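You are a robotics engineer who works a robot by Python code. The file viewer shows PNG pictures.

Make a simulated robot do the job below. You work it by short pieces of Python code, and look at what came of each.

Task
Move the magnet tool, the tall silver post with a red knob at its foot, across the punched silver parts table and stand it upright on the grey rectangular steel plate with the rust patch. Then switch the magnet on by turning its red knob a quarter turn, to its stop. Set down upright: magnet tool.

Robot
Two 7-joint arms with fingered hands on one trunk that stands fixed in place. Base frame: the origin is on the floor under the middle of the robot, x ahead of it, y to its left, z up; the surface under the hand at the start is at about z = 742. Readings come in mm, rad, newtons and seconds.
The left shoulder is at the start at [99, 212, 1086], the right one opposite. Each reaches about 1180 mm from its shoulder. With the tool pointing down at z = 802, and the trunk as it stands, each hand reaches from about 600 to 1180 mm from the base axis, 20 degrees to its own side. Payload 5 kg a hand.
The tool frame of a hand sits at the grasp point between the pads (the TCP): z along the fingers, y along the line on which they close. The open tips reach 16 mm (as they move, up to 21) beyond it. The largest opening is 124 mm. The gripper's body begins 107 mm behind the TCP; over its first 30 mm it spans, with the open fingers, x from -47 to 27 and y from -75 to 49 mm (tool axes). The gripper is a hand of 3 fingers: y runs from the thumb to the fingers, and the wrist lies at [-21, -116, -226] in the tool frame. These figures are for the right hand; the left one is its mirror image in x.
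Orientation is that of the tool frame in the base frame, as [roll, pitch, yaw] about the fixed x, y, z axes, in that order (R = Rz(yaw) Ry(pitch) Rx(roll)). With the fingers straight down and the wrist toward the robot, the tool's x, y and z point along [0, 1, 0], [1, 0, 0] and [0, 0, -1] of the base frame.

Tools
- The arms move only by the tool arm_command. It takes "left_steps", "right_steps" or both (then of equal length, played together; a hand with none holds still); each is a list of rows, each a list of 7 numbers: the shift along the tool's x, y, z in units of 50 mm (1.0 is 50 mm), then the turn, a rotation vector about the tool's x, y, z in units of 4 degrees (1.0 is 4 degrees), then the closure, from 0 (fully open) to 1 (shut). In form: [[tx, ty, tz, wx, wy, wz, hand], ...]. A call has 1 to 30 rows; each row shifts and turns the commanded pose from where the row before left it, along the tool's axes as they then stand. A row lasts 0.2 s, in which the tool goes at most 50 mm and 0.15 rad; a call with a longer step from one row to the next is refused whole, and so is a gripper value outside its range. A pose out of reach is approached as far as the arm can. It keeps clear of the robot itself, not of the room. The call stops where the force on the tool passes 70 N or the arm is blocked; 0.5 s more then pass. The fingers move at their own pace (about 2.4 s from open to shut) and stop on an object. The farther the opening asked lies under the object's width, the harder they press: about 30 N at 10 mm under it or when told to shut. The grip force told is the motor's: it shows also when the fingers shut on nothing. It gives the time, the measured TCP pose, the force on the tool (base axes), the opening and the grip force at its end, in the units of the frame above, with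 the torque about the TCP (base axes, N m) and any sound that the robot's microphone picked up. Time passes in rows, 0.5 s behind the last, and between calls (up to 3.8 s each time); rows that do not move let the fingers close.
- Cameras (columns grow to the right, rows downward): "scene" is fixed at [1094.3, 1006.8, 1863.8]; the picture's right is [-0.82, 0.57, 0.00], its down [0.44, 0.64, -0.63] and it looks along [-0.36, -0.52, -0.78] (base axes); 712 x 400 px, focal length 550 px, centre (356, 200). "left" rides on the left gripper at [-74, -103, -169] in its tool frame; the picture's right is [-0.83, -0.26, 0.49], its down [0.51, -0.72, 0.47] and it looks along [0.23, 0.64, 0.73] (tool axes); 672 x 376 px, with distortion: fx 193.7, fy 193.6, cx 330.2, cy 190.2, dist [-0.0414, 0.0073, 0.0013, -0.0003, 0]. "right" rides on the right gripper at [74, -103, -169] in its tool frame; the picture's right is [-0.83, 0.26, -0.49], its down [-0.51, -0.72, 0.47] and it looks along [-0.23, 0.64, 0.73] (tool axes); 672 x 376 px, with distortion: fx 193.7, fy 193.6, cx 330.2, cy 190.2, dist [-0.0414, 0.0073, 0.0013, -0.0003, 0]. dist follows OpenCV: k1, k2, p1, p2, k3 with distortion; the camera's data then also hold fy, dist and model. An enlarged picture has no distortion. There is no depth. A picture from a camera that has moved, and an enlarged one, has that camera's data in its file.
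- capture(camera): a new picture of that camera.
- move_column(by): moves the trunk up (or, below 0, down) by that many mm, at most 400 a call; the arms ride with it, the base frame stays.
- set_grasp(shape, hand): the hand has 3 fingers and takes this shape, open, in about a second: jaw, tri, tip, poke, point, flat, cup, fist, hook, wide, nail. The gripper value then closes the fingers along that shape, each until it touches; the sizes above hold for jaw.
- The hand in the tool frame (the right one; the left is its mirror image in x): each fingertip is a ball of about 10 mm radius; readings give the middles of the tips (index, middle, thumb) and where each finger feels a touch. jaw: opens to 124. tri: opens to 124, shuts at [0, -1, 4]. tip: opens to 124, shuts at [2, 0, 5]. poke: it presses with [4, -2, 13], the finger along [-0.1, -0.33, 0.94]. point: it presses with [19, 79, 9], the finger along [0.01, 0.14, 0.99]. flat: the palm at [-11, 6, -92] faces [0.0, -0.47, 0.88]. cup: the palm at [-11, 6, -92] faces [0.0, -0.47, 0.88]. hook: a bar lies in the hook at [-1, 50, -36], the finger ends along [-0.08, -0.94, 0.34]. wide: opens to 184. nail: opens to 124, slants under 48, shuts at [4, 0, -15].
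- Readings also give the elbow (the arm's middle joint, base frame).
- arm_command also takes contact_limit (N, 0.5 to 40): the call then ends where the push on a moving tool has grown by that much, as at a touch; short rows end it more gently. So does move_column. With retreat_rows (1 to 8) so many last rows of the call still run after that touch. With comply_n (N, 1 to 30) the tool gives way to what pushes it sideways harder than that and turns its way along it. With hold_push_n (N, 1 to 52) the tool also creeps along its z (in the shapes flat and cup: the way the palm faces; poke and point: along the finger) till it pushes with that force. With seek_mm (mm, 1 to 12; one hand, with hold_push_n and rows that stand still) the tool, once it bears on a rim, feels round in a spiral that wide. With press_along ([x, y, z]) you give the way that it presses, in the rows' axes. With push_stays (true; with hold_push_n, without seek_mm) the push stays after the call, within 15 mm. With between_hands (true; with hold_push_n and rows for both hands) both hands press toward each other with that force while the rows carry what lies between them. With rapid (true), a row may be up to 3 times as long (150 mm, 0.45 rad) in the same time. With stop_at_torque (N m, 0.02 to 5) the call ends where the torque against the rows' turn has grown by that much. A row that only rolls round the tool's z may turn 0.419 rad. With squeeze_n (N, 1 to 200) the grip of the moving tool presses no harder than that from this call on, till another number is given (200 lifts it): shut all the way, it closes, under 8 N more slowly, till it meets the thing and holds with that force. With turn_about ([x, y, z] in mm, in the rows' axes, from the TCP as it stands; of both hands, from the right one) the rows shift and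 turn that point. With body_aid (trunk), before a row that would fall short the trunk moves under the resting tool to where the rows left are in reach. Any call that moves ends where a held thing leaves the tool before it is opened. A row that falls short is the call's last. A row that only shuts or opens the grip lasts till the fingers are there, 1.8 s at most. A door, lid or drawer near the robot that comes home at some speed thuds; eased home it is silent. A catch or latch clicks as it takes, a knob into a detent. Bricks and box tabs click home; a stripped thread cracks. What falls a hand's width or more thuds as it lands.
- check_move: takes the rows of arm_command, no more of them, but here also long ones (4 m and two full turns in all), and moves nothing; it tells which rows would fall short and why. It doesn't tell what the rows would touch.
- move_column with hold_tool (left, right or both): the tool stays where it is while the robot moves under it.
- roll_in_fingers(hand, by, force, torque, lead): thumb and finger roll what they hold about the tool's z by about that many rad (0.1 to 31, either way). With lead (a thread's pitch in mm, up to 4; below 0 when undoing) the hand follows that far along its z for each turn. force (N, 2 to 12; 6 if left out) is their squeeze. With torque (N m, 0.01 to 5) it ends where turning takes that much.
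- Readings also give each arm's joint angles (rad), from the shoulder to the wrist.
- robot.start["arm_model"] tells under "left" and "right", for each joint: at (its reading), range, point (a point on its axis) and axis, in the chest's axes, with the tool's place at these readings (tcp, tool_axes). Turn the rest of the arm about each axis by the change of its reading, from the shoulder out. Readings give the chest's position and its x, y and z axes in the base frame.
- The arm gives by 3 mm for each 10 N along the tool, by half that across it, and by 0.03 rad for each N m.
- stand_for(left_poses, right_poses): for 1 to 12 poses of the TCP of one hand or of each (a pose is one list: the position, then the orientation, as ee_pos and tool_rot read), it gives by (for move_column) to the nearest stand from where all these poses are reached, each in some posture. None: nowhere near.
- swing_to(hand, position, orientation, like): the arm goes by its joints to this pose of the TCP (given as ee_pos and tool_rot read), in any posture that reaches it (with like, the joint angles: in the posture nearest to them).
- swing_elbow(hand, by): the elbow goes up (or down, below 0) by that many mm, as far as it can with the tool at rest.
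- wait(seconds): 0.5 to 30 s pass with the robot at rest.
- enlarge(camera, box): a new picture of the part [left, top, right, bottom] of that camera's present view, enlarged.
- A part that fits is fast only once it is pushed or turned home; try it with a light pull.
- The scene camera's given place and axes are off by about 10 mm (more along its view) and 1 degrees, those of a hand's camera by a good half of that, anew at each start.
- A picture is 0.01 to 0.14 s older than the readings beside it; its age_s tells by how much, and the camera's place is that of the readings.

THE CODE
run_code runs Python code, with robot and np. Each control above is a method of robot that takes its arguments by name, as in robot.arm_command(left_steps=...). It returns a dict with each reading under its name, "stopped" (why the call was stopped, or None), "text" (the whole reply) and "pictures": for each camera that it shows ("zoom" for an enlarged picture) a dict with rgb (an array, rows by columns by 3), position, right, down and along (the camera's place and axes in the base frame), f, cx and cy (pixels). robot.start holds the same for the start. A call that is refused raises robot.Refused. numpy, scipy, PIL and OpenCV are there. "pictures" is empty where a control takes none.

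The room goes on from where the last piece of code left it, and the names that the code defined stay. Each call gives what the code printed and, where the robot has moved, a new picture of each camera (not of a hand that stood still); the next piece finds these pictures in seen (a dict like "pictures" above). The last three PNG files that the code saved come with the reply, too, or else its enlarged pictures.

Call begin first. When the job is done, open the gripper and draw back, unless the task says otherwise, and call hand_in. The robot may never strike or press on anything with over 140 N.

Request:
begin()

```text
The code runs in /workdir/runs/start0.
t: 0.0
left_ee_pos: [427.3, 546.7, 1011.0]
left_tool_rot: [-3.141, -0.001, 1.57]
left_force: [0.0, 0.0, 0.2]
left_torque: [0.01, -0.01, 0.0]
left_opening: 123.8
left_grasp_force: 0.1
left_shape: jaw
left_fingertips: [[-8.5, 70.9, 2.9], [15.4, 71.3, 4.6], [-0.1, -72.3, 1.2]]
left_joint angles: [0.113, 1.096, 1.285, 2.304, 1.489, -1.752, 0.278]
left_elbow: [18.0, 653.1, 919.6]
right_ee_pos: [831.2, 52.1, 1070.6]
right_tool_rot: [3.141, 0.001, 1.569]
right_force: [-0.1, 0.1, -0.2]
right_torque: [0.02, -0.02, -0.05]
right_opening: 123.8
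right_grasp_force: 0.1
right_shape: jaw
right_fingertips: [[9.6, 70.8, 4.4], [-16.1, 72.9, 5.0], [0.1, -71.7, 2.2]]
right_joint angles: [2.042, 0.232, -0.876, 1.595, 0.744, -1.909, 0.927]
right_elbow: [566.9, -292.0, 1034.7]
trunk travel left (down, up): [-275.0, 288.0]
chest position: [82.4, 0.2, 1098.1]
chest axes: [[0.8074, -0.0002, -0.59], [0.0002, 1.0, 0.0], [0.59, -0.0001, 0.8074]]
at 0 s; pictures: scene, right, left
```

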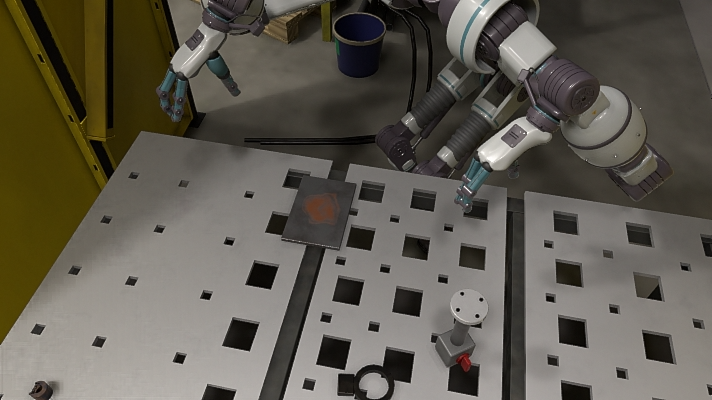

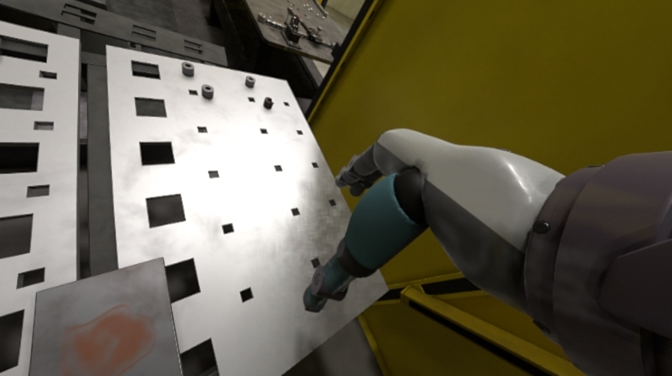

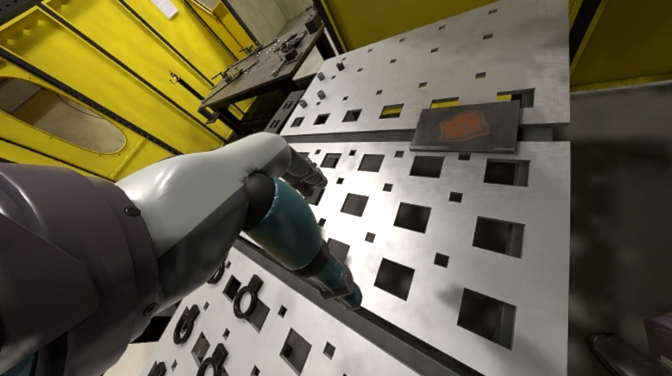

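```python
from PIL import Image
import json
print(robot.start.keys())
for k,v in robot.start['pictures'].items():
    print(k,{a:(b if a!='rgb' else b.shape) for a,b in v.items()})
print(robot.start['arm_model'])
def save(p,name,scale=1):
    im=Image.fromarray(np.asarray(p['rgb']).astype(np.uint8))
    if scale!=1: im=im.resize((int(im.width*scale),int(im.height*scale)),Image.LANCZOS)
    im.save(name)
z1=robot.enlarge(camera='scene',box=[400,275,540,385])
save(z1['pictures']['zoom'],'z1.png')
print({a:(b if a!='rgb' else b.shape) for a,b in z1['pictures']['zoom'].items()})
z2=robot.enlarge(camera='scene',box=[250,160,400,270])
save(z2['pictures']['zoom'],'z2.png')
print({a:(b if a!='rgb' else b.shape) for a,b in z2['pictures']['zoom'].items()})
save(robot.start['pictures']['scene'],'s.png',2)
```

```text
dict_keys(['stopped', 'text', 't', 'left_ee_pos', 'left_tool_rot', 'left_force', 'left_torque', 'left_opening', 'left_grasp_force', 'left_shape', 'left_fingertips', 'left_joint angles', 'left_elbow', 'right_ee_pos', 'right_tool_rot', 'right_force', 'right_torque', 'right_opening', 'right_grasp_force', 'right_shape', 'right_fingertips', 'right_joint angles', 'right_elbow', 'trunk travel left (down, up)', 'chest position', 'chest axes', 'pictures', 'arm_model'])
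scene {'position': array([1094.3, 1006.8, 1863.8]), 'right': array([-0.8233,  0.5676,  0.    ]), 'down': array([ 0.44  ,  0.6383, -0.6316]), 'along': array([-0.3585, -0.52  , -0.7753]), 'f': 549.5, 'cx': 356.0, 'cy': 200.0, 'age_s': 0.098, 'rgb': (400, 712, 3)}
right {'position': array([ 727.7,  126.7, 1240.1]), 'right': array([ 0.2622, -0.8301,  0.4922]), 'down': array([-0.7218, -0.5071, -0.4708]), 'along': array([ 0.6405, -0.2318, -0.7321]), 'f': 193.7, 'cx': 330.2, 'cy': 190.2, 'fy': 193.6, 'dist': array([-0.0414,  0.0073,  0.0013, -0.0003,  0.    ]), 'model': 'radial', 'age_s': 0.087, 'rgb': (376, 672, 3)}
left {'position': array([ 322.4,  474.1, 1178.7]), 'right': array([-0.2623, -0.8292, -0.4935]), 'down': array([-0.7216,  0.5081, -0.4702]), 'along': array([ 0.6406,  0.2329, -0.7317]), 'f': 193.7, 'cx': 330.2, 'cy': 190.2, 'fy': 193.6, 'dist': array([-0.0414,  0.0073,  0.0013, -0.0003,  0.    ]), 'model': 'radial', 'age_s': 0.098, 'rgb': (376, 672, 3)}
{'left': {'at': [0.11327, 1.09659, 1.28509, 2.30331, 1.48824, -1.75161, 0.27716], 'range': [[-1.15192, 2.96706], [-0.40143, 2.56563], [-2.56563, 2.56563], [0.03491, 2.51327], [-2.86234, 2.86234], [-2.00713, 2.00713], [-3.00197, 3.00197]], 'point': [[20.0, 127.9, 0.0], [20.0, 211.7, 0.0], [27.4, 339.4, -65.1], [51.3, 653.1, -185.4], [71.5, 649.3, -41.1], [102.0, 568.4, 246.5], [154.7, 568.4, 230.6]], 'axis': [[0.0, -1.0, 0.0], [0.9936, 0.0, 0.1131], [-0.0516, -0.8897, 0.4537], [0.9817, -0.1287, -0.1406], [-0.1019, 0.2693, -0.9577], [-0.0796, -0.9618, -0.262], [-0.9571, 0.0003, 0.2897]], 'slides': [False, False, False, False, False, False, False], 'tcp': [328.6, 547.0, 132.7], 'tool_axes': [[0.0004, 1.0, 0.0002], [0.8074, -0.0004, 0.5901], [0.5901, -0.0001, -0.8074]]}, 'right': {'at': [2.04169, 0.23143, -0.87703, 1.59541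, 0.74299, -1.91009, 0.92607], 'range': [[-1.15192, 2.96706], [-0.40143, 2.56563], [-2.56563, 2.56563], [0.03491, 2.51327], [-2.86234, 2.86234], [-2.00713, 2.00713], [-3.00197, 3.00197]], 'point': [[20.0, -128.0, 0.0], [20.0, -211.7, 0.0], [144.5, -244.6, 63.4], [430.2, -294.6, 234.6], [439.4, -195.6, 341.3], [393.1, 30.7, 533.1], [445.7, 30.7, 517.2]], 'axis': [[0.0, -1.0, 0.0], [0.4536, 0.0, -0.8912], [0.8674, -0.2294, 0.4415], [-0.4795, -0.6225, 0.6186], [-0.1543, 0.7537, 0.6388], [0.2314, -0.601, 0.765], [0.9571, -0.0002, -0.2896]], 'slides': [False, False, False, False, False, False, False], 'tcp': [619.6, 52.0, 419.4], 'tool_axes': [[0.0002, 1.0, 0.0001], [0.8073, -0.0002, 0.5901], [0.5901, -0.0001, -0.8073]]}}
{'position': array([1094.3, 1006.8, 1863.8]), 'right': array([-0.8233,  0.5676,  0.    ]), 'down': array([ 0.44  ,  0.6383, -0.6316]), 'along': array([-0.3585, -0.52  , -0.7753]), 'f': 1998.2, 'cx': -58.5, 'cy': -272.7, 'age_s': 0.098, 'rgb': (400, 712, 3)}
{'position': array([1094.3, 1006.8, 1863.8]), 'right': array([-0.8233,  0.5676,  0.    ]), 'down': array([ 0.44  ,  0.6383, -0.6316]), 'along': array([-0.3585, -0.52  , -0.7753]), 'f': 1998.2, 'cx': 468.7, 'cy': 145.5, 'age_s': 0.098, 'rgb': (400, 712, 3)}
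at 0 s; pictures: z1.png, z2.png, s.png
```

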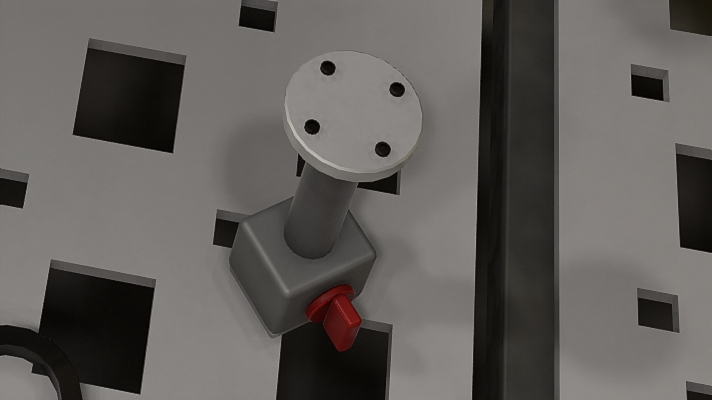

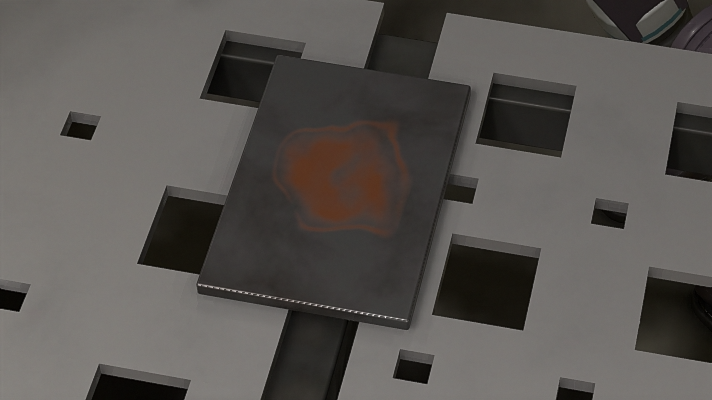

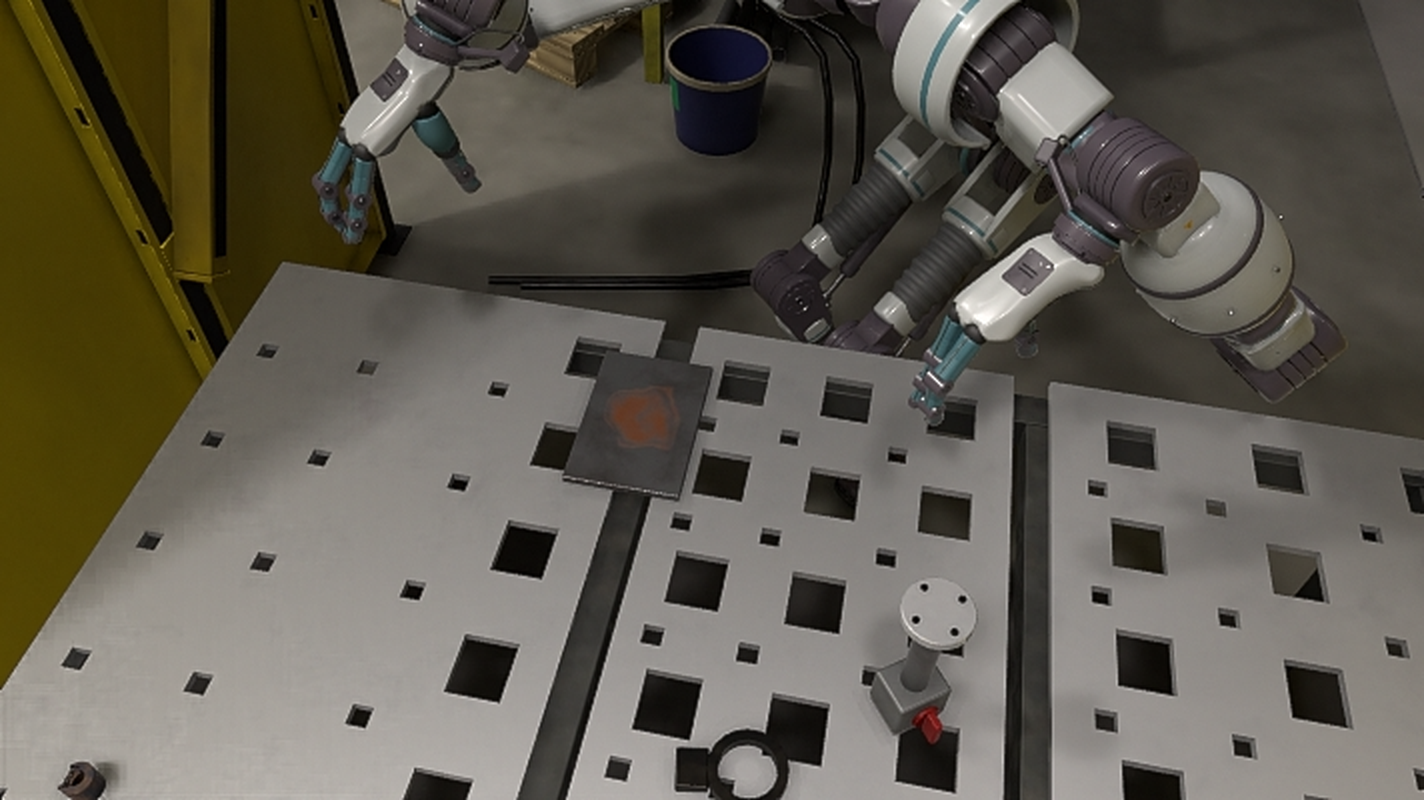

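```python
import cv2
from scipy.spatial.transform import Rotation as Rot
np.set_printoptions(precision=1,suppress=True)
def ray(p,u,v):
    if 'dist' in p and p['dist'] is not None:
        K=np.array([[p['f'],0,p['cx']],[0,p.get('fy',p['f']),p['cy']],[0,0,1]])
        x,y=cv2.undistortPointsIter(np.array([[[u,v]]],float),K,np.array(p['dist'],float),None,None,(3,100,1e-9))[0,0]
    else:
        x=(u-p['cx'])/p['f'];y=(v-p['cy'])/p['f']
    d=np.array(p['right'])*x+np.array(p['down'])*y+np.array(p['along'])
    return np.array(p['position'],float),d/np.linalg.norm(d)
def onz(p,u,v,z):
    o,d=ray(p,u,v);return o+d*(z-o[2])/d[2]
def proj(p,X):
    X=np.array(X,float)-p['position']
    x=X@p['right']/(X@p['along']);y=X@p['down']/(X@p['along'])
    if 'dist' in p and p['dist'] is not None:
        k1,k2,p1,p2,k3=p['dist'];r2=x*x+y*y
        c=1+k1*r2+k2*r2*r2+k3*r2**3
        x,y=x*c+2*p1*x*y+p2*(r2+2*x*x),y*c+p1*(r2+2*y*y)+2*p2*x*y
    return np.array([p['f']*x+p['cx'],p.get('fy',p['f'])*y+p['cy']])
def tri(*obs):
    A=np.zeros((3,3));b=np.zeros(3);rs=[]
    for p,u,v in obs:
        o,d=ray(p,u,v);M=np.eye(3)-np.outer(d,d);A+=M;b+=M@o;rs.append((o,M))
    X=np.linalg.solve(A,b)
    return X,[round(float(np.linalg.norm(M@(X-o))),1) for o,M in rs]
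Z1=z1['pictures']['zoom'];Z2=z2['pictures']['zoom']
print('plate',[onz(Z2,*q,752) for q in [(277,56),(470,86),(409,321),(198,284)]])
print('base bottom',[onz(Z1,*q,742) for q in [(231,268),(273,337),(365,292)]])
for z in (780,790,800): print(z,'base top',[onz(Z1,*q,z) for q in [(241,222),(287,294),(376,256)]],onz(Z1,311,238,z))
for z in (880,900,920,940,960): print(z,'top',[onz(Z1,*q,z) for q in [(354,111),(285,105),(423,118)]])
S=robot.start['pictures']
save(S['right'],'r.png',2);save(S['left'],'l.png',2)
```

```text
plate [array([649. , 109.3, 752. ]), array([547.4, 215.2, 752. ]), array([699.2, 363.2, 752. ]), array([800.5, 256.6, 752. ])]
base bottom [array([669. , 692.6, 742. ]), array([676.1, 739. , 742. ]), array([613.7, 748.9, 742. ])]
780 base top [array([660.4, 684.7, 780. ]), array([667.3, 733.3, 780. ]), array([610. , 744.9, 780. ])] [633.5 715.3 780. ]
790 base top [array([664.4, 687.7, 790. ]), array([671.2, 735.8, 790. ]), array([614.5, 747.4, 790. ])] [637.7 718.  790. ]
800 base top [array([668.4, 690.6, 800. ]), array([675.1, 738.4, 800. ]), array([619. , 749.8, 800. ])] [642.  720.7 800. ]
880 top [array([607.1, 699.3, 880. ]), array([635.9, 675. , 880. ]), array([578.9, 723.9, 880. ])]
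900 top [array([617. , 705.5, 900. ]), array([645.2, 681.7, 900. ]), array([589.4, 729.7, 900. ])]
920 top [array([626.9, 711.8, 920. ]), array([654.6, 688.5, 920. ]), array([599.9, 735.4, 920. ])]
940 top [array([636.9, 718. , 940. ]), array([663.9, 695.2, 940. ]), array([610.3, 741.2, 940. ])]
960 top [array([646.8, 724.3, 960. ]), array([673.2, 702. , 960. ]), array([620.8, 746.9, 960. ])]
at 0 s; pictures: r.png, l.png
```

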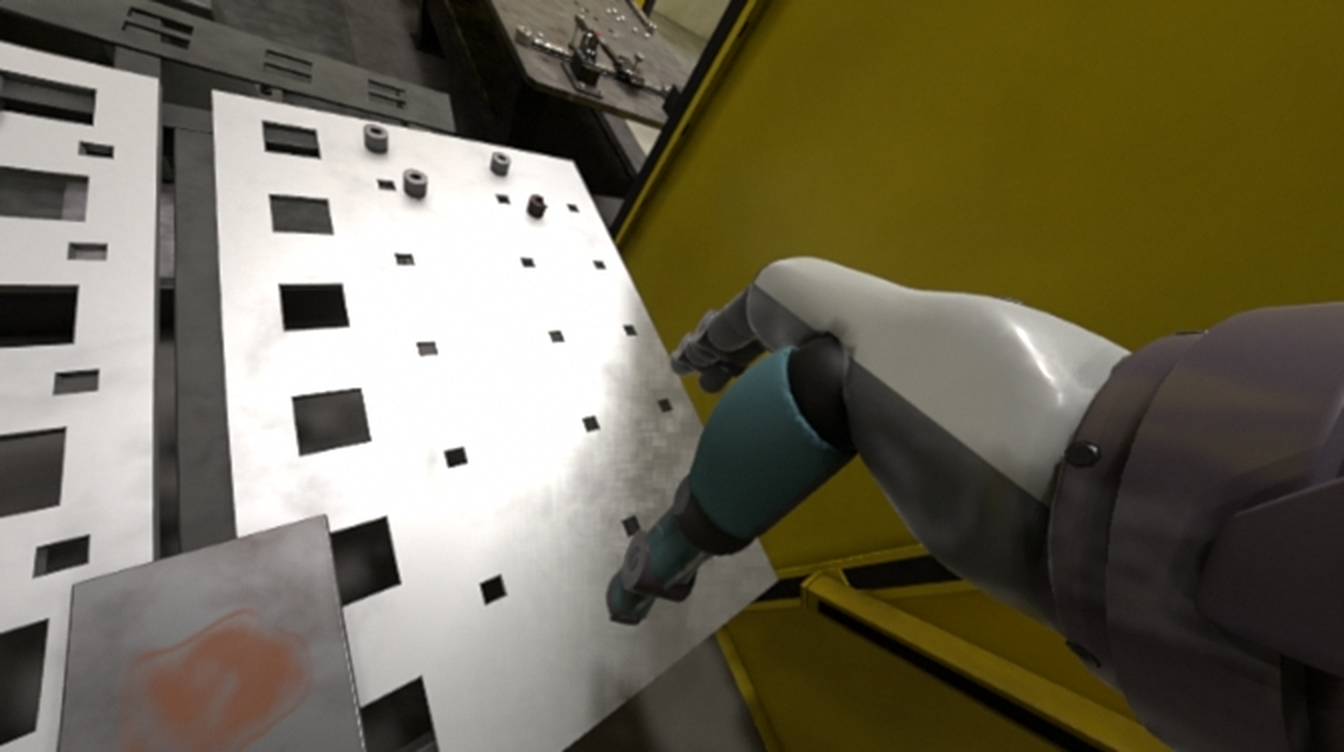

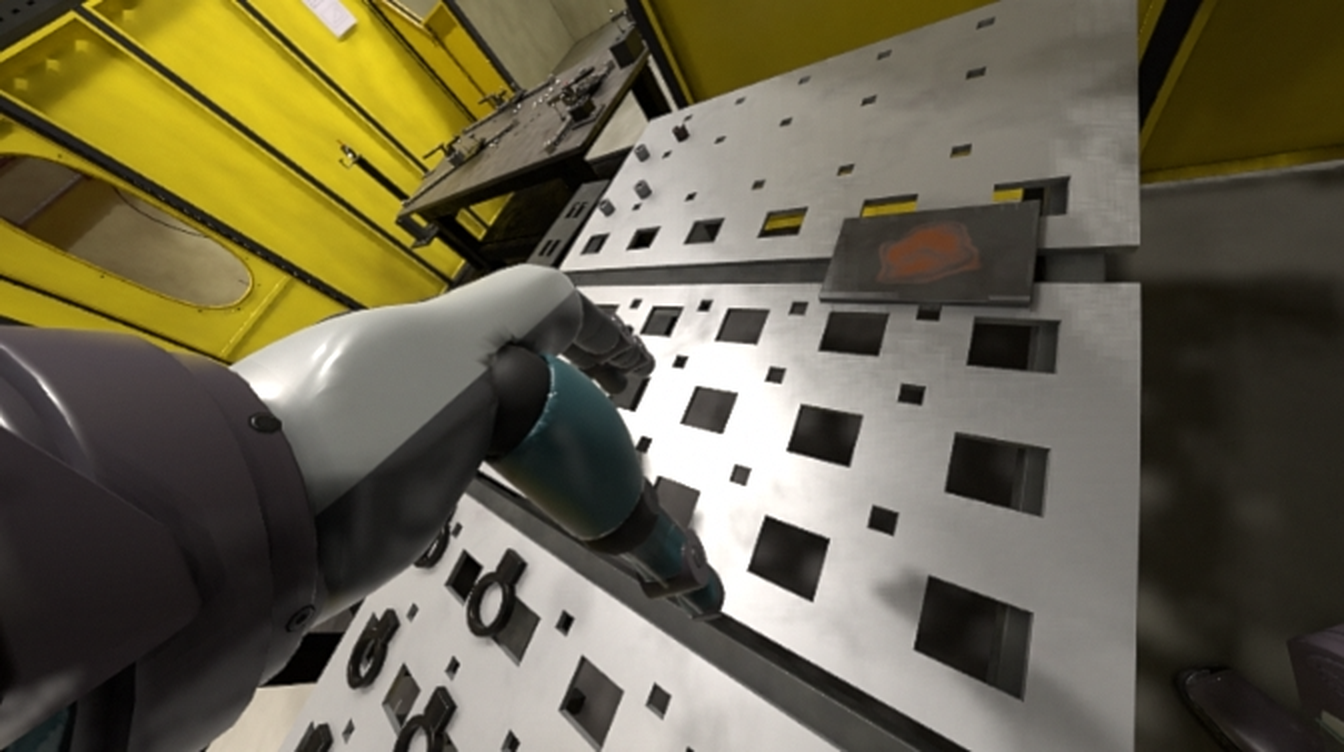

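```python
z3=robot.enlarge(camera='scene',box=[430,325,490,385])
Z3=z3['pictures']['zoom'];save(Z3,'z3.png',2)
print({a:(b if a!='rgb' else b.shape) for a,b in Z3.items()})
AM=robot.start['arm_model']
state=dict(robot.start)
def upd(r):
    for k,v in r.items():
        if k not in('pictures','text'): state[k]=v
    return r
def Rof(rpy): return Rot.from_euler('xyz',rpy).as_matrix()
def rpy(R): return Rot.from_matrix(R).as_euler('xyz').tolist()
def pose(h): return np.array(state[h+'_ee_pos'],float),Rof(state[h+'_tool_rot'])
def chest(): return np.array(state['chest position'],float),np.array(state['chest axes'],float).T
def fk(h,q,ch=None,full=False):
    m=AM[h];R=np.eye(3);t=np.zeros(3);pts=[];axs=[]
    for i in range(7):
        a=np.array(m['axis'][i]);a=a/np.linalg.norm(a);p=np.array(m['point'][i])
        pts.append(R@p+t);axs.append(R@a)
        Ri=Rot.from_rotvec(a*(q[i]-m['at'][i])).as_matrix()
        t=R@(p-Ri@p)+t;R=R@Ri
    P=R@np.array(m['tcp'])+t;RT=R@np.array(m['tool_axes']).T
    c,C=ch if ch is not None else chest()
    if full: return C@P+c,C@RT,np.array(pts)@C.T+c,np.array(axs)@C.T
    return C@P+c,C@RT
for h in('left','right'):
    P,R,pts,axs=fk(h,state[h+'_joint angles'],full=True);print(h,P,np.round(R,2),pts)
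    Pm,Rm=pose(h);print('in tool',(pts-Pm)@Rm,np.round(axs@Rm,2))
```

```text
{'position': array([1094.3, 1006.8, 1863.8]), 'right': array([-0.8,  0.6,  0. ]), 'down': array([ 0.4,  0.6, -0.6]), 'along': array([-0.4, -0.5, -0.8]), 'f': 3663.3, 'cx': -337.3, 'cy': -833.3, 'age_s': 0.098, 'rgb': (400, 712, 3)}
left [ 425.8  546.7 1011. ] [[ 0.  1. -0.]
 [ 1. -0. -0.]
 [-0. -0. -1.]] [[  98.6  128.1 1086.3]
 [  98.6  211.9 1086.3]
 [  66.1  339.6 1029.3]
 [  14.4  653.2  917.9]
 [ 115.9  649.4 1022.5]
 [ 310.2  568.4 1236.7]
 [ 343.3  568.3 1192.7]]
in tool [[-418.8 -328.4  -75.5]
 [-335.  -328.5  -75.4]
 [-207.4 -361.   -18.3]
 [ 106.1 -412.9   93.4]
 [ 102.4 -311.5  -11.2]
 [  21.8 -117.3 -225.6]
 [  21.8  -84.1 -181.6]] [[-1.   0.  -0. ]
 [-0.   0.9  0.5]
 [-0.9  0.2 -0.4]
 [-0.1  0.7  0.7]
 [ 0.3 -0.7  0.7]
 [-1.  -0.2  0.2]
 [ 0.  -0.6 -0.8]]
right [ 830.4   51.8 1071.8] [[ 0.  1.  0.]
 [ 1. -0.  0.]
 [ 0.  0. -1.]] [[  98.5 -127.8 1086.3]
 [  98.5 -211.5 1086.3]
 [ 236.4 -244.5 1064.1]
 [ 568.1 -294.8 1033.9]
 [ 638.5 -196.  1114.7]
 [ 714.6   30.1 1297.1]
 [ 747.7   30.2 1253.3]]
in tool [[-181.2 -732.3  -16. ]
 [-264.9 -732.2  -15.9]
 [-297.7 -594.3    6.5]
 [-347.3 -262.5   36.9]
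 [-248.5 -192.2  -44. ]
 [ -22.5 -116.5 -226.6]
 [ -22.3  -83.4 -182.7]] [[-1.   0.   0. ]
 [ 0.  -0.2  1. ]
 [-0.2  1.   0.2]
 [-0.6 -0.  -0.8]
 [ 0.8  0.2 -0.6]
 [-0.6  0.6 -0.5]
 [ 0.   0.6  0.8]]
at 0 s; pictures: z3.png
```

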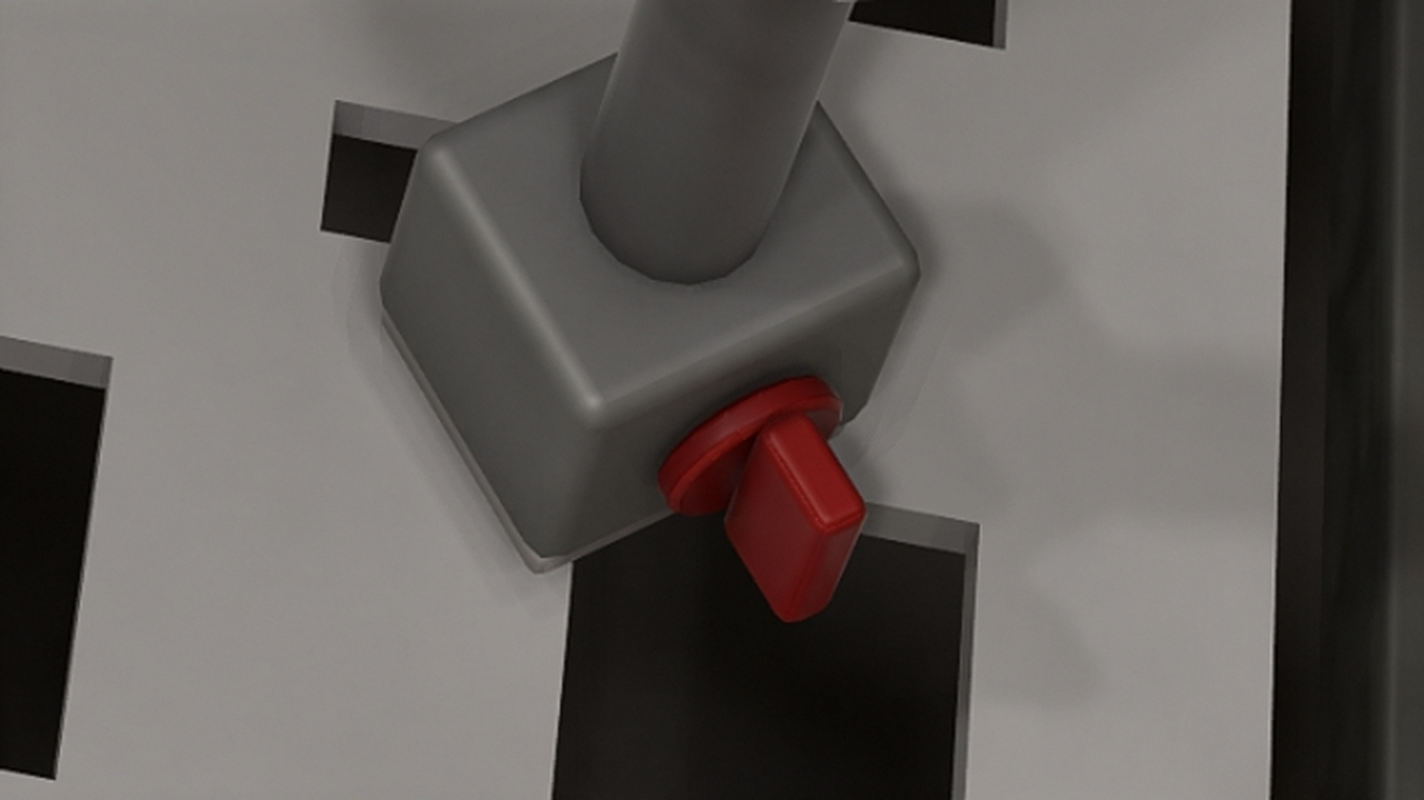

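```python
np.set_printoptions(precision=2,suppress=True)
def onplane(p,u,v,p0,n):
    o,d=ray(p,u,v);n=np.array(n,float);return o+d*((np.array(p0)-o)@n)/(d@n)
h=lambda u,v:(Z3,u/2,v/2)
A=onz(*h(541,576),742);B=onz(*h(381,322),742);C=onz(*h(846,428),742)
print(A,B,C,np.linalg.norm(A-B),np.linalg.norm(A-C))
n=(A-B)/np.linalg.norm(A-B);print('knob dir',n,np.degrees(np.arctan2(n[1],n[0])))
print('top corner',onplane(*h(594,410),A,n),onplane(*h(922,258),A,n))
ex=np.cross([0,0,1],n);mid=(onplane(*h(594,410),A,n)+onplane(*h(922,258),A,n))/2
print('mid',mid)
for nm,q in dict(top_tip=(846,522),top_root=(785,422),bot_tip=(806,617)).items():
    X=onplane(*h(*q),mid,ex);print(nm,X,(X-mid)@n)
for q in [(660,485),(838,395)]:
    X=onplane(*h(*q),A+n*3,n);print('disc',X,(X-mid)@ex)
s=S['scene']
print('table edge',[onz(s,u/2,v/2,742) for u,v in[(283,262),(664,321),(700,328),(1013,376),(1050,383),(1420,439)]])
print('ring',onz(s,748/2,767/2,750))
```

```text
[676.89 739.91 742.  ] [670.46 692.83 742.  ] [620.66 748.95 742.  ] 47.51742651303658 56.946872665000136
knob dir [0.14 0.99 0.  ] 82.22933533073181
top corner [677.13 739.88 805.97] [616.52 748.15 799.02]
mid [646.83 744.01 802.49]
top_tip [650.5  770.89 788.72] 27.132856455635952
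top_root [648.2  754.07 790.53] 10.153065468259568
bot_tip [650.46 770.59 750.96] 26.82857130992346
disc [661.16 745.08 766.51] -14.05277713087446
disc [628.02 749.61 765.67] 19.390897375609757
table edge [array([ 945.42, -317.64,  742.  ]), array([549.97,  98.98, 742.  ]), array([516.01, 138.59, 742.  ]), array([219.85, 449.25, 742.  ]), array([187.94, 486.14, 742.  ]), array([-133.76,  821.61,  742.  ])]
ring [824.91 681.26 750.  ]
at 0 s; pictures: none, as the robot has not moved
```

```python
from scipy.optimize import least_squares
def unit(v): v=np.array(v,float);return v/np.linalg.norm(v)
def az(d): return np.array([np.cos(np.radians(d)),np.sin(np.radians(d)),0])
def rot(axis,deg): return Rot.from_rotvec(unit(axis)*np.radians(deg)).as_matrix()
def Rside(h,phi,pitch=0):
    z=az(phi)*np.cos(np.radians(pitch))+np.array([0,0,-np.sin(np.radians(pitch))])
    y=az(phi+90) if h=='left' else az(phi-90)
    return np.column_stack([np.cross(y,z),y,z])
def ik(h,P,R,q0=None,ch=None,tries=1):
    rg=np.array(AM[h]['range']);best=None
    rs=np.random.RandomState(0)
    for k in range(tries):
        s=np.array(q0 if q0 is not None else state[h+'_joint angles']) if k==0 else rs.uniform(rg[:,0],rg[:,1])
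        s=np.clip(s,rg[:,0]+.02,rg[:,1]-.02)
        def f(q):
            p,r=fk(h,q,ch)
            return np.r_[(p-P),300*Rot.from_matrix(r@R.T).as_rotvec(),0.5*(q-s)]
        o=least_squares(f,s,bounds=(rg[:,0]+.01,rg[:,1]-.01),max_nfev=60)
        e=np.linalg.norm(o.fun[:6])
        if best is None or e<best[0]: best=(e,o.x)
        if e<.5: break
    return best
def rows_between(P0,R0,wps,grip,step=20,rstep=4):
    rows=[];P,R=np.array(P0,float),R0
    for (P1,R1) in wps:
        P1=np.array(P1,float)
        w=Rot.from_matrix(R.T@R1).as_rotvec()
        n=int(max(1,np.ceil(np.linalg.norm(P1-P)/step),np.ceil(np.degrees(np.linalg.norm(w))/rstep)))
        d=(P1-P)/n;dR=Rot.from_rotvec(w/n).as_matrix()
        for i in range(n):
            rows.append([*(R.T@d/50),*(np.degrees(w/n)/4),grip]);R=R@dR
        P,R=P1,R1
    return [[float(x) for x in r] for r in rows]
M=np.array([642,720,905.]);T=np.array([674,236,915.])
for phi in (0,30,50,70,90,110):
    e,q=ik('left',M,Rside('left',phi),tries=4);print('pick',phi,round(e,1),q,fk('left',q,full=True)[2][3])
for phi in (0,-30,-50,-70,-90,-110,-130):
    e,q=ik('left',T,Rside('left',phi),tries=4);print('place',phi,round(e,1),q,fk('left',q,full=True)[2][3])
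```

```text
pick 0 0.0 [ 0.9   0.09  0.97  2.04  0.44 -0.79  1.07] [242.54 282.08 634.04]
pick 30 0.0 [ 1.3  -0.29  1.13  2.05 -0.3  -0.46  1.12] [401.9  104.02 730.55]
pick 50 0.1 [ 0.78  0.47  0.24  1.92 -1.02 -1.48  2.57] [197.43 435.29 673.38]
pick 70 0.1 [ 0.98  0.41  0.17  1.7  -1.29 -1.73  2.6 ] [279.95 410.07 688.79]
pick 90 0.0 [-0.51  2.49  0.19  1.42  1.45 -2.   -2.1 ] [ 463.18  496.14 1214.61]
pick 110 0.0 [ 1.56  0.05  0.83  1.07  0.9   1.81 -0.22] [494.48 262.95 820.13]
place 0 0.0 [ 0.56 -0.25 -0.13  2.38 -1.06 -0.87  2.08] [ 99.44  89.85 622.3 ]
place -30 0.0 [ 0.61 -0.39  0.31  2.46  0.28 -0.84  1.01] [124.22  39.56 639.27]
place -50 0.0 [ 0.62 -0.04  0.36  2.38  0.75 -0.96  1.04] [127.72 205.18 607.46]
place -70 0.0 [ 0.67  0.21  0.37  2.21  1.23 -1.03  0.9 ] [148.49 322.8  622.2 ]
place -90 0.0 [ 0.71  0.55  0.2   2.    1.76 -0.97  0.68] [166.1  469.99 687.54]
place -110 0.0 [ 0.89  0.63  0.07  1.77  2.06 -1.24  0.49] [233.75 493.85 722.42]
place -130 0.0 [ 1.11  0.62 -0.1   1.53  2.22 -1.56  0.38] [309.22 488.74 755.89]
at 0 s; pictures: none, as the robot has not moved
```

```python
r=upd(robot.move_column(by=200));print(r['text'])
for phi in (0,30,50,70,90,110):
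    e,q=ik('left',M,Rside('left',phi),tries=4);print('pick',phi,round(e,1),q,fk('left',q,full=True)[2][3])
for phi in (0,-30,-50,-70,-90,-110,-130):
    e,q=ik('left',T,Rside('left',phi),tries=4);print('place',phi,round(e,1),q,fk('left',q,full=True)[2][3])
```

```text
t: 3.0
left_ee_pos: [427.9, 546.4, 1210.5]
left_tool_rot: [-3.141, 0.001, 1.57]
left_force: [1.1, 0.1, -0.3]
left_torque: [0.01, 0.05, 0.0]
left_opening: 123.8
left_grasp_force: 0.1
left_shape: jaw
left_fingertips: [[-8.5, 70.9, 2.9], [15.4, 71.3, 4.6], [-0.1, -72.3, 1.2]]
left_joint angles: [0.206, 1.1, 1.0, 2.251, 1.391, -1.84, 0.278]
left_elbow: [41.3, 650.0, 1093.8]
right_ee_pos: [831.6, 52.8, 1269.4]
right_tool_rot: [3.137, 0.001, 1.572]
right_force: [-0.4, 0.0, 0.1]
right_torque: [-0.01, 0.01, 0.02]
right_opening: 123.8
right_grasp_force: 0.1
right_shape: jaw
right_fingertips: [[9.6, 70.8, 4.4], [-16.1, 72.9, 5.0], [0.1, -71.7, 2.2]]
right_joint angles: [1.703, 0.077, -0.653, 1.478, 0.466, -1.951, 0.695]
right_elbow: [530.3, -229.2, 1185.6]
trunk travel left (down, up): [-475.0, 88.0]
chest position: [42.3, -0.6, 1293.1]
chest axes: [[0.9208, 0.0, -0.3901], [0.0, 1.0, -0.0001], [0.3901, 0.0001, 0.9208]]
pick 0 0.0 [ 0.63 -0.03  1.01  1.69  0.88 -0.45  0.52] [188.12 229.34 823.07]
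pick 30 0.0 [ 1.03 -0.32  1.31  1.68  0.97 -0.08 -0.09] [342.41  95.75 914.42]
pick 50 0.0 [ 0.59  0.16  0.39  1.54 -1.4  -1.13  2.92] [181.85 298.57 829.35]
pick 70 0.0 [ 0.97 -0.12  0.85  1.3   1.1   1.12 -0.05] [338.84 178.47 895.69]
pick 90 0.0 [1.1  0.04 0.74 0.94 1.15 1.61 0.05] [388.49 255.69 937.75]
pick 110 4.9 [1.51 0.29 1.83 0.16 0.19 2.   0.5 ] [ 457.83  382.98 1078.01]
place 0 0.0 [ 0.24 -0.03 -0.18  2.   -1.37 -0.84  2.77] [ 19.2  189.32 807.79]
place -30 0.1 [ 0.26 -0.37  0.36  2.07  0.78 -0.43  0.53] [ 29.35  49.36 834.66]
place -50 0.0 [ 0.3  -0.16  0.4   2.    1.14 -0.72  0.42] [ 46.89 148.61 809.78]
place -70 0.0 [ 0.32  0.22  0.25  1.85  1.55 -0.78  0.36] [ 59.5  324.11 818.99]
place -90 0.0 [ 0.47  0.35  0.19  1.64  1.81 -1.09  0.22] [125.4  382.17 841.71]
place -110 0.0 [ 0.69  0.25  0.29  1.39  1.72 -1.6   0.17] [226.74 339.3  853.77]
place -130 0.1 [ 0.89  0.29  0.17  1.1   1.76 -1.9   0.07] [306.38 354.43 898.88]
at 3 s; pictures: scene, right, left
```

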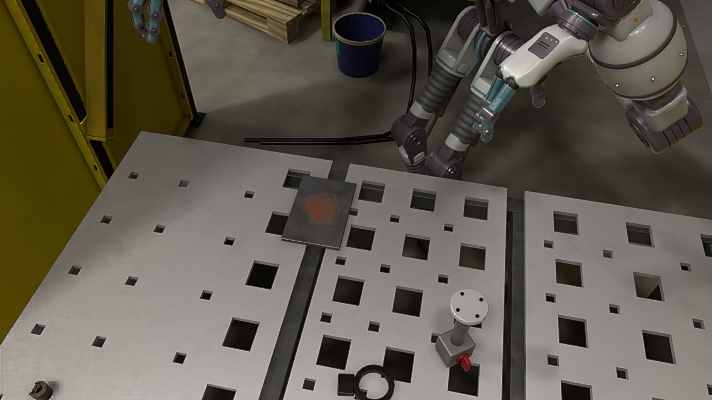

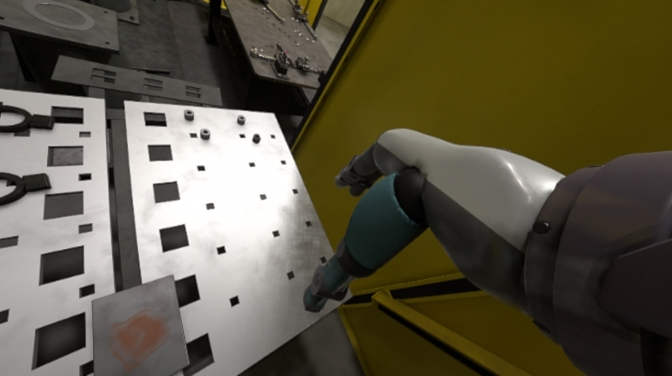

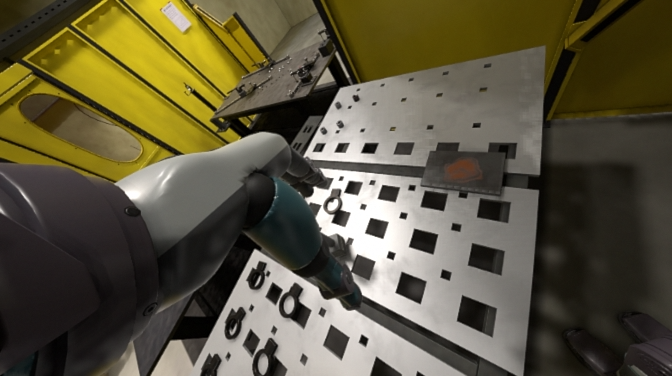

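```python
def knobR(psi,alpha,beta,theta):
    a=az(psi+180)
    R=Rside('right',psi+180,0)
    R=rot([0,0,1],-beta)@R   # hand body swung toward the thumb side
    R=R@rot([0,1,0],alpha)
    if R[2,2]>1e-6: R=R@rot([0,1,0],-2*alpha)
    return rot(a,theta)@R
for psi in (-47,-70,-90,-110,-137):
    K=np.array([674,236,782.])+az(psi)*60
    q=None
    for th in (-20,0,30,60,90):
        R=knobR(psi,20,22,th)
        e,q=ik('right',K,R,q0=q,tries=3);pts=fk('right',q,full=True)[2]
        print(psi,th,round(e,1),q,'elbow',pts[3].round(),'wrist',pts[5].round(),'z',R[:,2])
```

```text
-47 -20 0.0 [ 0.81  0.07 -0.51  1.11  1.98 -0.83 -0.58] elbow [ 280. -229.  859.] wrist [679. -59. 771.] z [-0.27  0.94 -0.2 ]
-47 0 0.0 [ 0.89  0.2  -0.71  1.27  1.62 -0.72  0.08] elbow [ 309. -283.  881.] wrist [685. -54. 839.] z [-0.34  0.88 -0.34]
-47 30 0.0 [ 1.08  0.22 -0.87  1.29  1.26 -1.    0.8 ] elbow [ 377. -291.  933.] wrist [725. -17. 926.] z [-0.5   0.73 -0.47]
-47 60 0.0 [ 1.29  0.1  -0.99  1.04  1.25 -1.4   1.09] elbow [ 445. -231.  998.] wrist [791.  44. 975.] z [-0.68  0.56 -0.48]
-47 90 0.6 [ 1.56 -0.29 -1.12  0.16  1.33 -1.7   0.96] elbow [ 479.  -43. 1122.] wrist [865. 114. 972.] z [-0.84  0.4  -0.35]
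-70 -20 0.0 [ 0.82  0.35 -1.01  1.44  0.6   0.2   1.13] elbow [ 265. -349.  874.] wrist [564. -38. 771.] z [ 0.12  0.97 -0.2 ]
-70 0 0.0 [ 0.81  0.35 -0.91  1.57  0.61 -0.27  1.27] elbow [ 262. -351.  873.] wrist [571. -35. 839.] z [ 0.03  0.94 -0.34]
-70 30 0.0 [ 0.96  0.34 -0.93  1.6   0.79 -0.84  1.49] elbow [ 324. -344.  906.] wrist [622. -17. 926.] z [-0.17  0.86 -0.47]
-70 60 0.0 [ 1.13  0.24 -0.94  1.4   1.05 -1.3   1.6 ] elbow [ 391. -296.  948.] wrist [707.  14. 975.] z [-0.41  0.78 -0.48]
-70 90 0.0 [ 1.28  0.06 -0.92  0.97  1.26 -1.68  1.64] elbow [ 444. -210.  997.] wrist [803.  49. 971.] z [-0.62  0.7  -0.35]
-90 -20 0.0 [ 0.4   0.01 -0.51  1.58  0.48  0.03  0.71] elbow [  90. -198.  807.] wrist [476.  16. 771.] z [ 0.45  0.87 -0.2 ]
-90 0 0.0 [ 0.33 -0.18 -0.32  1.72  0.3  -0.47  0.85] elbow [  62. -116.  815.] wrist [485.  16. 839.] z [ 0.35  0.87 -0.34]
-90 30 0.0 [ 0.44 -0.31 -0.22  1.77  0.13 -1.11  1.12] elbow [112. -59. 834.] wrist [538.  16. 926.] z [ 0.13  0.87 -0.47]
-90 60 0.0 [ 0.64 -0.38 -0.11  1.62  0.12 -1.64  1.33] elbow [203. -33. 864.] wrist [629.  16. 975.] z [-0.12  0.87 -0.48]
-90 90 0.0 [ 0.88 -0.39  0.03  1.31  0.2  -2.    1.55] elbow [295. -31. 908.] wrist [731.  16. 971.] z [-0.34  0.87 -0.35]
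-110 -20 0.0 [ 0.66  0.22 -1.13  1.59 -1.32 -0.95  2.86] elbow [ 199. -286.  832.] wrist [413.  97. 771.] z [ 0.72  0.67 -0.2 ]
-110 0 0.0 [ 0.68  0.24 -1.09  1.74 -0.82 -0.99  2.63] elbow [ 208. -294.  836.] wrist [421.  94. 839.] z [ 0.63  0.7  -0.34]
-110 30 0.0 [ 0.76  0.24 -0.99  1.83 -0.14 -1.18  2.47] elbow [ 244. -297.  850.] wrist [471.  76. 926.] z [ 0.42  0.77 -0.47]
-110 60 0.0 [ 0.81  0.19 -0.81  1.77  0.43 -1.38  2.39] elbow [ 274. -277.  861.] wrist [556.  45. 975.] z [ 0.19  0.86 -0.48]
-110 90 0.0 [ 0.87  0.1  -0.62  1.56  0.87 -1.59  2.36] elbow [ 301. -241.  871.] wrist [652.  10. 971.] z [-0.02  0.94 -0.35]
-137 -20 0.0 [ 0.99  0.04 -1.62  1.4  -0.95 -1.83  2.96] elbow [ 327. -194.  887.] wrist [379. 230. 771.] z [ 0.94  0.27 -0.2 ]
-137 0 0.0 [ 0.94  0.07 -1.47  1.57 -0.74 -1.75  2.99] elbow [ 312. -211.  876.] wrist [384. 225. 839.] z [ 0.88  0.34 -0.34]
-137 30 0.0 [ 0.85  0.11 -1.21  1.75 -0.38 -1.61  2.99] elbow [ 280. -229.  859.] wrist [421. 185. 926.] z [ 0.73  0.5  -0.47]
-137 60 0.0 [ 0.78  0.12 -0.94  1.83  0.08 -1.51  2.96] elbow [ 256. -240.  848.] wrist [482. 119. 975.] z [ 0.56  0.68 -0.48]
-137 90 0.0 [ 0.72  0.1  -0.68  1.78  0.57 -1.45  2.89] elbow [ 236. -236.  839.] wrist [552.  44. 971.] z [ 0.4   0.84 -0.35]
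at 3 s; pictures: none, as the robot has not moved
```

```python
PH0=60
P=np.array([642,720,1120.])-az(PH0)*130
R=Rside('left',PH0)
e,q=ik('left',P,R,q0=[0.97,0.2,0.85,1.5,1.1,1.0,-0.05]);print(e,q,fk('left',q,full=True)[2][3])
r=upd(robot.swing_to(hand='left',position=P.tolist(),orientation=rpy(R),like=q.tolist()));print(r['text'])
```

```text
0.014689811615635625 [ 0.79 -0.21  0.5   2.01  1.49  1.12 -0.73] [267.16 128.28 860.17]
solution.py:74: UserWarning: Gimbal lock detected. Setting third angle to zero since it is not possible to uniquely determine all angles.
t: 8.5
left_ee_pos: [576.5, 607.3, 1120.4]
left_tool_rot: [1.568, 1.565, 2.614]
left_force: [0.4, 0.3, 0.3]
left_torque: [-0.01, -0.01, -0.02]
left_opening: 124.1
left_grasp_force: 0.0
left_shape: jaw
left_fingertips: [[-8.5, 70.9, 2.9], [15.4, 71.3, 4.6], [-0.1, -72.3, 1.2]]
left_joint angles: [-0.543, 2.552, 0.103, 2.004, 1.178, -1.925, -1.848]
left_elbow: [403.8, 473.6, 1490.0]
right_ee_pos: [830.7, 51.5, 1271.3]
right_tool_rot: [3.139, 0.001, 1.572]
right_force: [-0.8, -0.1, -0.1]
right_torque: [-0.03, 0.02, -0.01]
right_opening: 123.8
right_grasp_force: 0.1
right_shape: jaw
right_fingertips: [[9.6, 70.8, 4.4], [-16.1, 72.9, 5.0], [0.1, -71.7, 2.2]]
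right_joint angles: [1.698, 0.07, -0.642, 1.475, 0.454, -1.957, 0.686]
right_elbow: [527.3, -223.4, 1187.8]
trunk travel left (down, up): [-475.0, 88.0]
chest position: [40.9, -1.0, 1293.3]
chest axes: [[0.9218, 0.0001, -0.3877], [0.0, 1.0, 0.0001], [0.3877, -0.0001, 0.9218]]
at 9 s; pictures: scene, left
```

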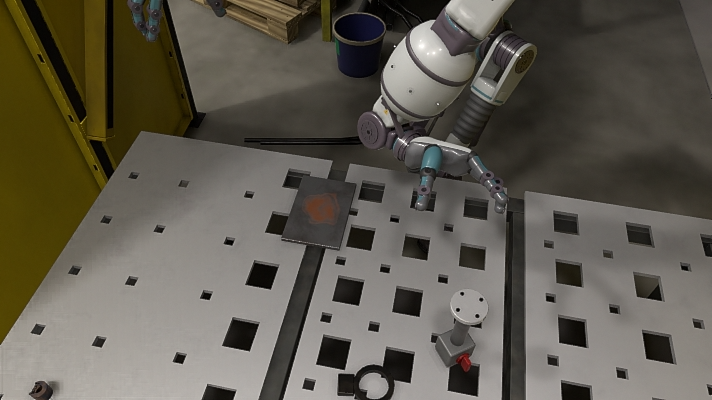

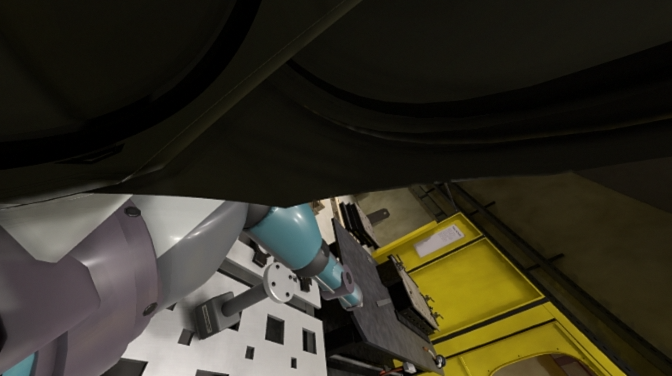

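```python
import warnings;warnings.filterwarnings('ignore')
def postures(h,P,R,n=30,ch=None):
    rg=np.array(AM[h]['range']);rs=np.random.RandomState(1);out=[]
    for k in range(n):
        e,q=ik(h,P,R,q0=rs.uniform(rg[:,0],rg[:,1]),ch=ch)
        if e<1: out.append((fk(h,q,ch,full=True)[2][3],q))
    out.sort(key=lambda t:t[0][1]);return out
for nm,P,R in [('pick60',M,Rside('left',60)),('pre60',M-130*az(60),Rside('left',60)),('pick40',M,Rside('left',40)),('mid',np.array([600,520,1050.]),Rside('left',0))]:
    print(nm)
    for el,q in postures('left',P,R,24): print('  ',el.round(),q)
```

```text
pick60
   [424.  91. 998.] [ 1.29 -0.33  1.48  1.43 -2.85 -0.59 -2.75]
   [384. 104. 949.] [ 1.14 -0.3   1.25  1.43 -2.48 -0.66 -2.99]
   [ 492.  109. 1106.] [ 1.6  -0.28  1.95  1.43  2.61 -0.63 -2.19]
   [ 506.  123. 1135.] [ 1.68 -0.25  2.07  1.43  2.42 -0.68 -2.07]
   [323. 147. 890.] [ 0.94 -0.19  0.93  1.43  1.08  0.85 -0.07]
   [298. 173. 871.] [ 0.87 -0.13  0.8   1.43  1.22  0.94 -0.13]
   [283. 191. 862.] [ 0.83 -0.09  0.72  1.43 -1.84 -1.    2.99]
   [227. 287. 842.] [ 0.69  0.13  0.4   1.43  1.63  1.28 -0.18]
   [200. 362. 852.] [ 0.63  0.31  0.18  1.43 -1.3  -1.47  2.99]
   [200. 362. 852.] [ 0.63  0.31  0.18  1.43 -1.3  -1.47  2.99]
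   [ 463.  470. 1294.] [-1.06  2.56  0.16  1.43 -2.06  1.66  1.26]
   [ 463.  470. 1294.] [-1.06  2.56  0.16  1.43 -2.06  1.66  1.26]
   [ 463.  470. 1294.] [-1.06  2.56  0.16  1.43  1.08 -1.66 -1.88]
   [ 463.  470. 1294.] [-1.06  2.56  0.16  1.43  1.08 -1.66 -1.88]
   [ 463.  470. 1294.] [-1.06  2.56  0.16  1.43  1.08 -1.66 -1.88]
   [ 393.  553. 1249.] [ 1.95  0.84 -2.56  1.43  0.73 -1.89 -2.07]
   [ 218.  571. 1011.] [ 0.84  0.9  -0.74  1.43  2.68  2.    0.27]
   [ 218.  571. 1011.] [ 0.84  0.9  -0.74  1.43  2.68  2.    0.27]
   [ 218.  571. 1011.] [ 0.84  0.9  -0.75  1.43 -0.46 -2.   -2.87]
pre60
   [ 504.   52. 1202.] [ 1.84 -0.39  2.34  1.7   2.17 -0.8  -1.78]
   [ 504.   52. 1202.] [ 1.84 -0.39  2.34  1.7   2.17 -0.8  -1.78]
   [209.  93. 845.] [ 0.66 -0.29  0.65  1.7   1.27  1.04 -0.19]
   [201. 104. 840.] [ 0.64 -0.27  0.61  1.7   1.31  1.07 -0.2 ]
   [200. 105. 839.] [ 0.64 -0.26  0.61  1.7  -1.83 -1.07  2.94]
   [150. 215. 814.] [ 0.52 -0.01  0.32  1.7   1.57  1.37 -0.24]
   [129. 304. 820.] [ 0.47  0.19  0.13  1.7  -1.4  -1.59  2.92]
   [124. 380. 841.] [ 0.46  0.37 -0.04  1.7   1.91  1.78 -0.17]
   [126. 406. 852.] [ 0.47  0.43 -0.11  1.7  -1.17 -1.84  2.99]
   [126. 406. 852.] [ 0.47  0.43 -0.11  1.7  -1.17 -1.84  2.99]
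   [ 465.  467. 1300.] [-1.05  2.56  0.28  1.7  -2.02  1.89  1.44]
   [ 465.  467. 1300.] [-1.05  2.56  0.28  1.7  -2.02  1.89  1.44]
   [ 465.  467. 1300.] [-1.05  2.56  0.28  1.7   1.12 -1.89 -1.7 ]
   [ 465.  467. 1300.] [-1.05  2.56  0.28  1.7   1.12 -1.89 -1.7 ]
   [ 465.  467. 1300.] [-1.05  2.56  0.28  1.7   1.12 -1.89 -1.7 ]
   [136. 468. 888.] [ 0.5   0.59 -0.28  1.7   2.14  2.   -0.06]
   [136. 468. 888.] [ 0.5   0.59 -0.28  1.7   2.14  2.   -0.06]
   [136. 468. 888.] [ 0.5   0.59 -0.28  1.7   2.14  2.   -0.06]
pick40
   [368.  84. 941.] [ 1.11 -0.34  1.35  1.62 -2.85 -0.15 -2.62]
   [ 464.   88. 1060.] [ 1.48 -0.33  1.84  1.62  1.8  -0.38 -1.3 ]
   [349.  90. 922.] [ 1.05 -0.33  1.27  1.62 -2.43 -0.18 -2.99]
   [259. 148. 854.] [ 0.78 -0.19  0.9   1.62 -1.7  -0.46  2.82]
   [ 528.  168. 1191.] [ 1.82 -0.15  2.32  1.62 -1.73  0.79  1.87]
   [ 533.  189. 1212.] [ 1.87 -0.1   2.4   1.62  1.36 -0.87 -1.29]
   [178. 243. 822.] [ 0.59  0.03  0.58  1.62  1.72  0.78 -0.32]
   [138. 318. 825.] [ 0.5   0.2   0.39  1.62  1.86  0.98 -0.26]
   [107. 415. 854.] [ 0.43  0.43  0.16  1.62 -1.1  -1.22  2.99]
   [107. 415. 854.] [ 0.43  0.43  0.16  1.62 -1.1  -1.22  2.99]
   [107. 415. 854.] [ 0.43  0.43  0.16  1.62 -1.1  -1.22  2.99]
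   [ 458.  476. 1318.] [-1.    2.56 -0.01  1.62 -2.38  1.56  1.44]
   [ 458.  476. 1318.] [-1.    2.56 -0.01  1.62 -2.38  1.56  1.44]
   [ 458.  476. 1318.] [-1.    2.56 -0.01  1.62  0.76 -1.56 -1.7 ]
   [ 458.  476. 1318.] [-1.    2.56 -0.01  1.62  0.76 -1.56 -1.7 ]
   [101. 489. 897.] [ 0.41  0.62 -0.03  1.62  2.2   1.4  -0.04]
   [ 331.  605. 1254.] [ 1.96  1.01 -2.56  1.62  0.28 -1.8  -2.11]
   [ 147.  611. 1037.] [ 0.63  1.04 -0.66  1.62 -0.52 -1.71 -2.83]
   [ 193.  636. 1109.] [ 0.98  1.16 -1.18  1.62  2.85  1.8   0.52]
   [ 193.  636. 1109.] [ 0.98  1.16 -1.18  1.62  2.85  1.8   0.52]
   [ 218.  640. 1142.] [ 1.22  1.18 -1.5   1.62 -0.18 -1.82 -2.52]
mid
   [174.  53. 847.] [ 0.6  -0.39  0.86  2.28 -2.82  0.65 -2.24]
   [163.  63. 841.] [ 0.58 -0.37  0.83  2.28 -2.85  0.64 -2.19]
   [163.  63. 841.] [ 0.58 -0.37  0.83  2.28 -2.85  0.64 -2.19]
   [ 522.   85. 1298.] [ 2.05 -0.32  2.37  2.28  0.58 -1.47 -0.62]
   [135.  90. 828.] [ 0.51 -0.31  0.76  2.28  0.2  -0.62  1.11]
   [107. 122. 817.] [ 0.44 -0.24  0.69  2.28  0.09 -0.6   1.29]
   [ 18. 258. 810.] [ 0.24  0.06  0.47  2.28 -0.3  -0.65  1.95]
   [  5. 285. 815.] [ 0.21  0.12  0.44  2.28 -0.37 -0.67  2.06]
   [ 413.  482. 1463.] [-0.62  2.56 -0.22  2.28  0.03 -1.83 -1.66]
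   [-43. 505. 921.] [ 0.03  0.65  0.2   2.28 -0.64 -0.97  2.77]
   [  63.  679. 1182.] [ 0.09  1.39 -0.29  2.28  2.56  1.45  0.32]
   [  72.  682. 1196.] [ 0.16  1.42 -0.38  2.28 -0.58 -1.47 -2.79]
   [  76.  683. 1201.] [ 0.2   1.43 -0.42  2.28  2.57  1.48  0.36]
   [  83.  684. 1211.] [ 0.3   1.46 -0.53  2.28 -0.56 -1.49 -2.76]
   [ 135.  684. 1274.] [ 2.23  1.47 -2.56  2.28  2.65  1.59  0.55]
   [  90.  685. 1221.] [ 0.45  1.48 -0.7   2.28 -0.55 -1.51 -2.73]
   [  91.  685. 1221.] [ 0.47  1.48 -0.73  2.28  2.59  1.51  0.41]
   [ 115.  686. 1251.] [ 1.58  1.51 -1.87  2.28 -0.52 -1.56 -2.65]
   [ 112.  686. 1248.] [ 1.43  1.51 -1.72  2.28 -0.53 -1.55 -2.66]
   [ 111.  686. 1246.] [ 1.36  1.51 -1.65  2.28  2.61  1.55  0.48]
at 9 s; pictures: none, as the robot has not moved
```

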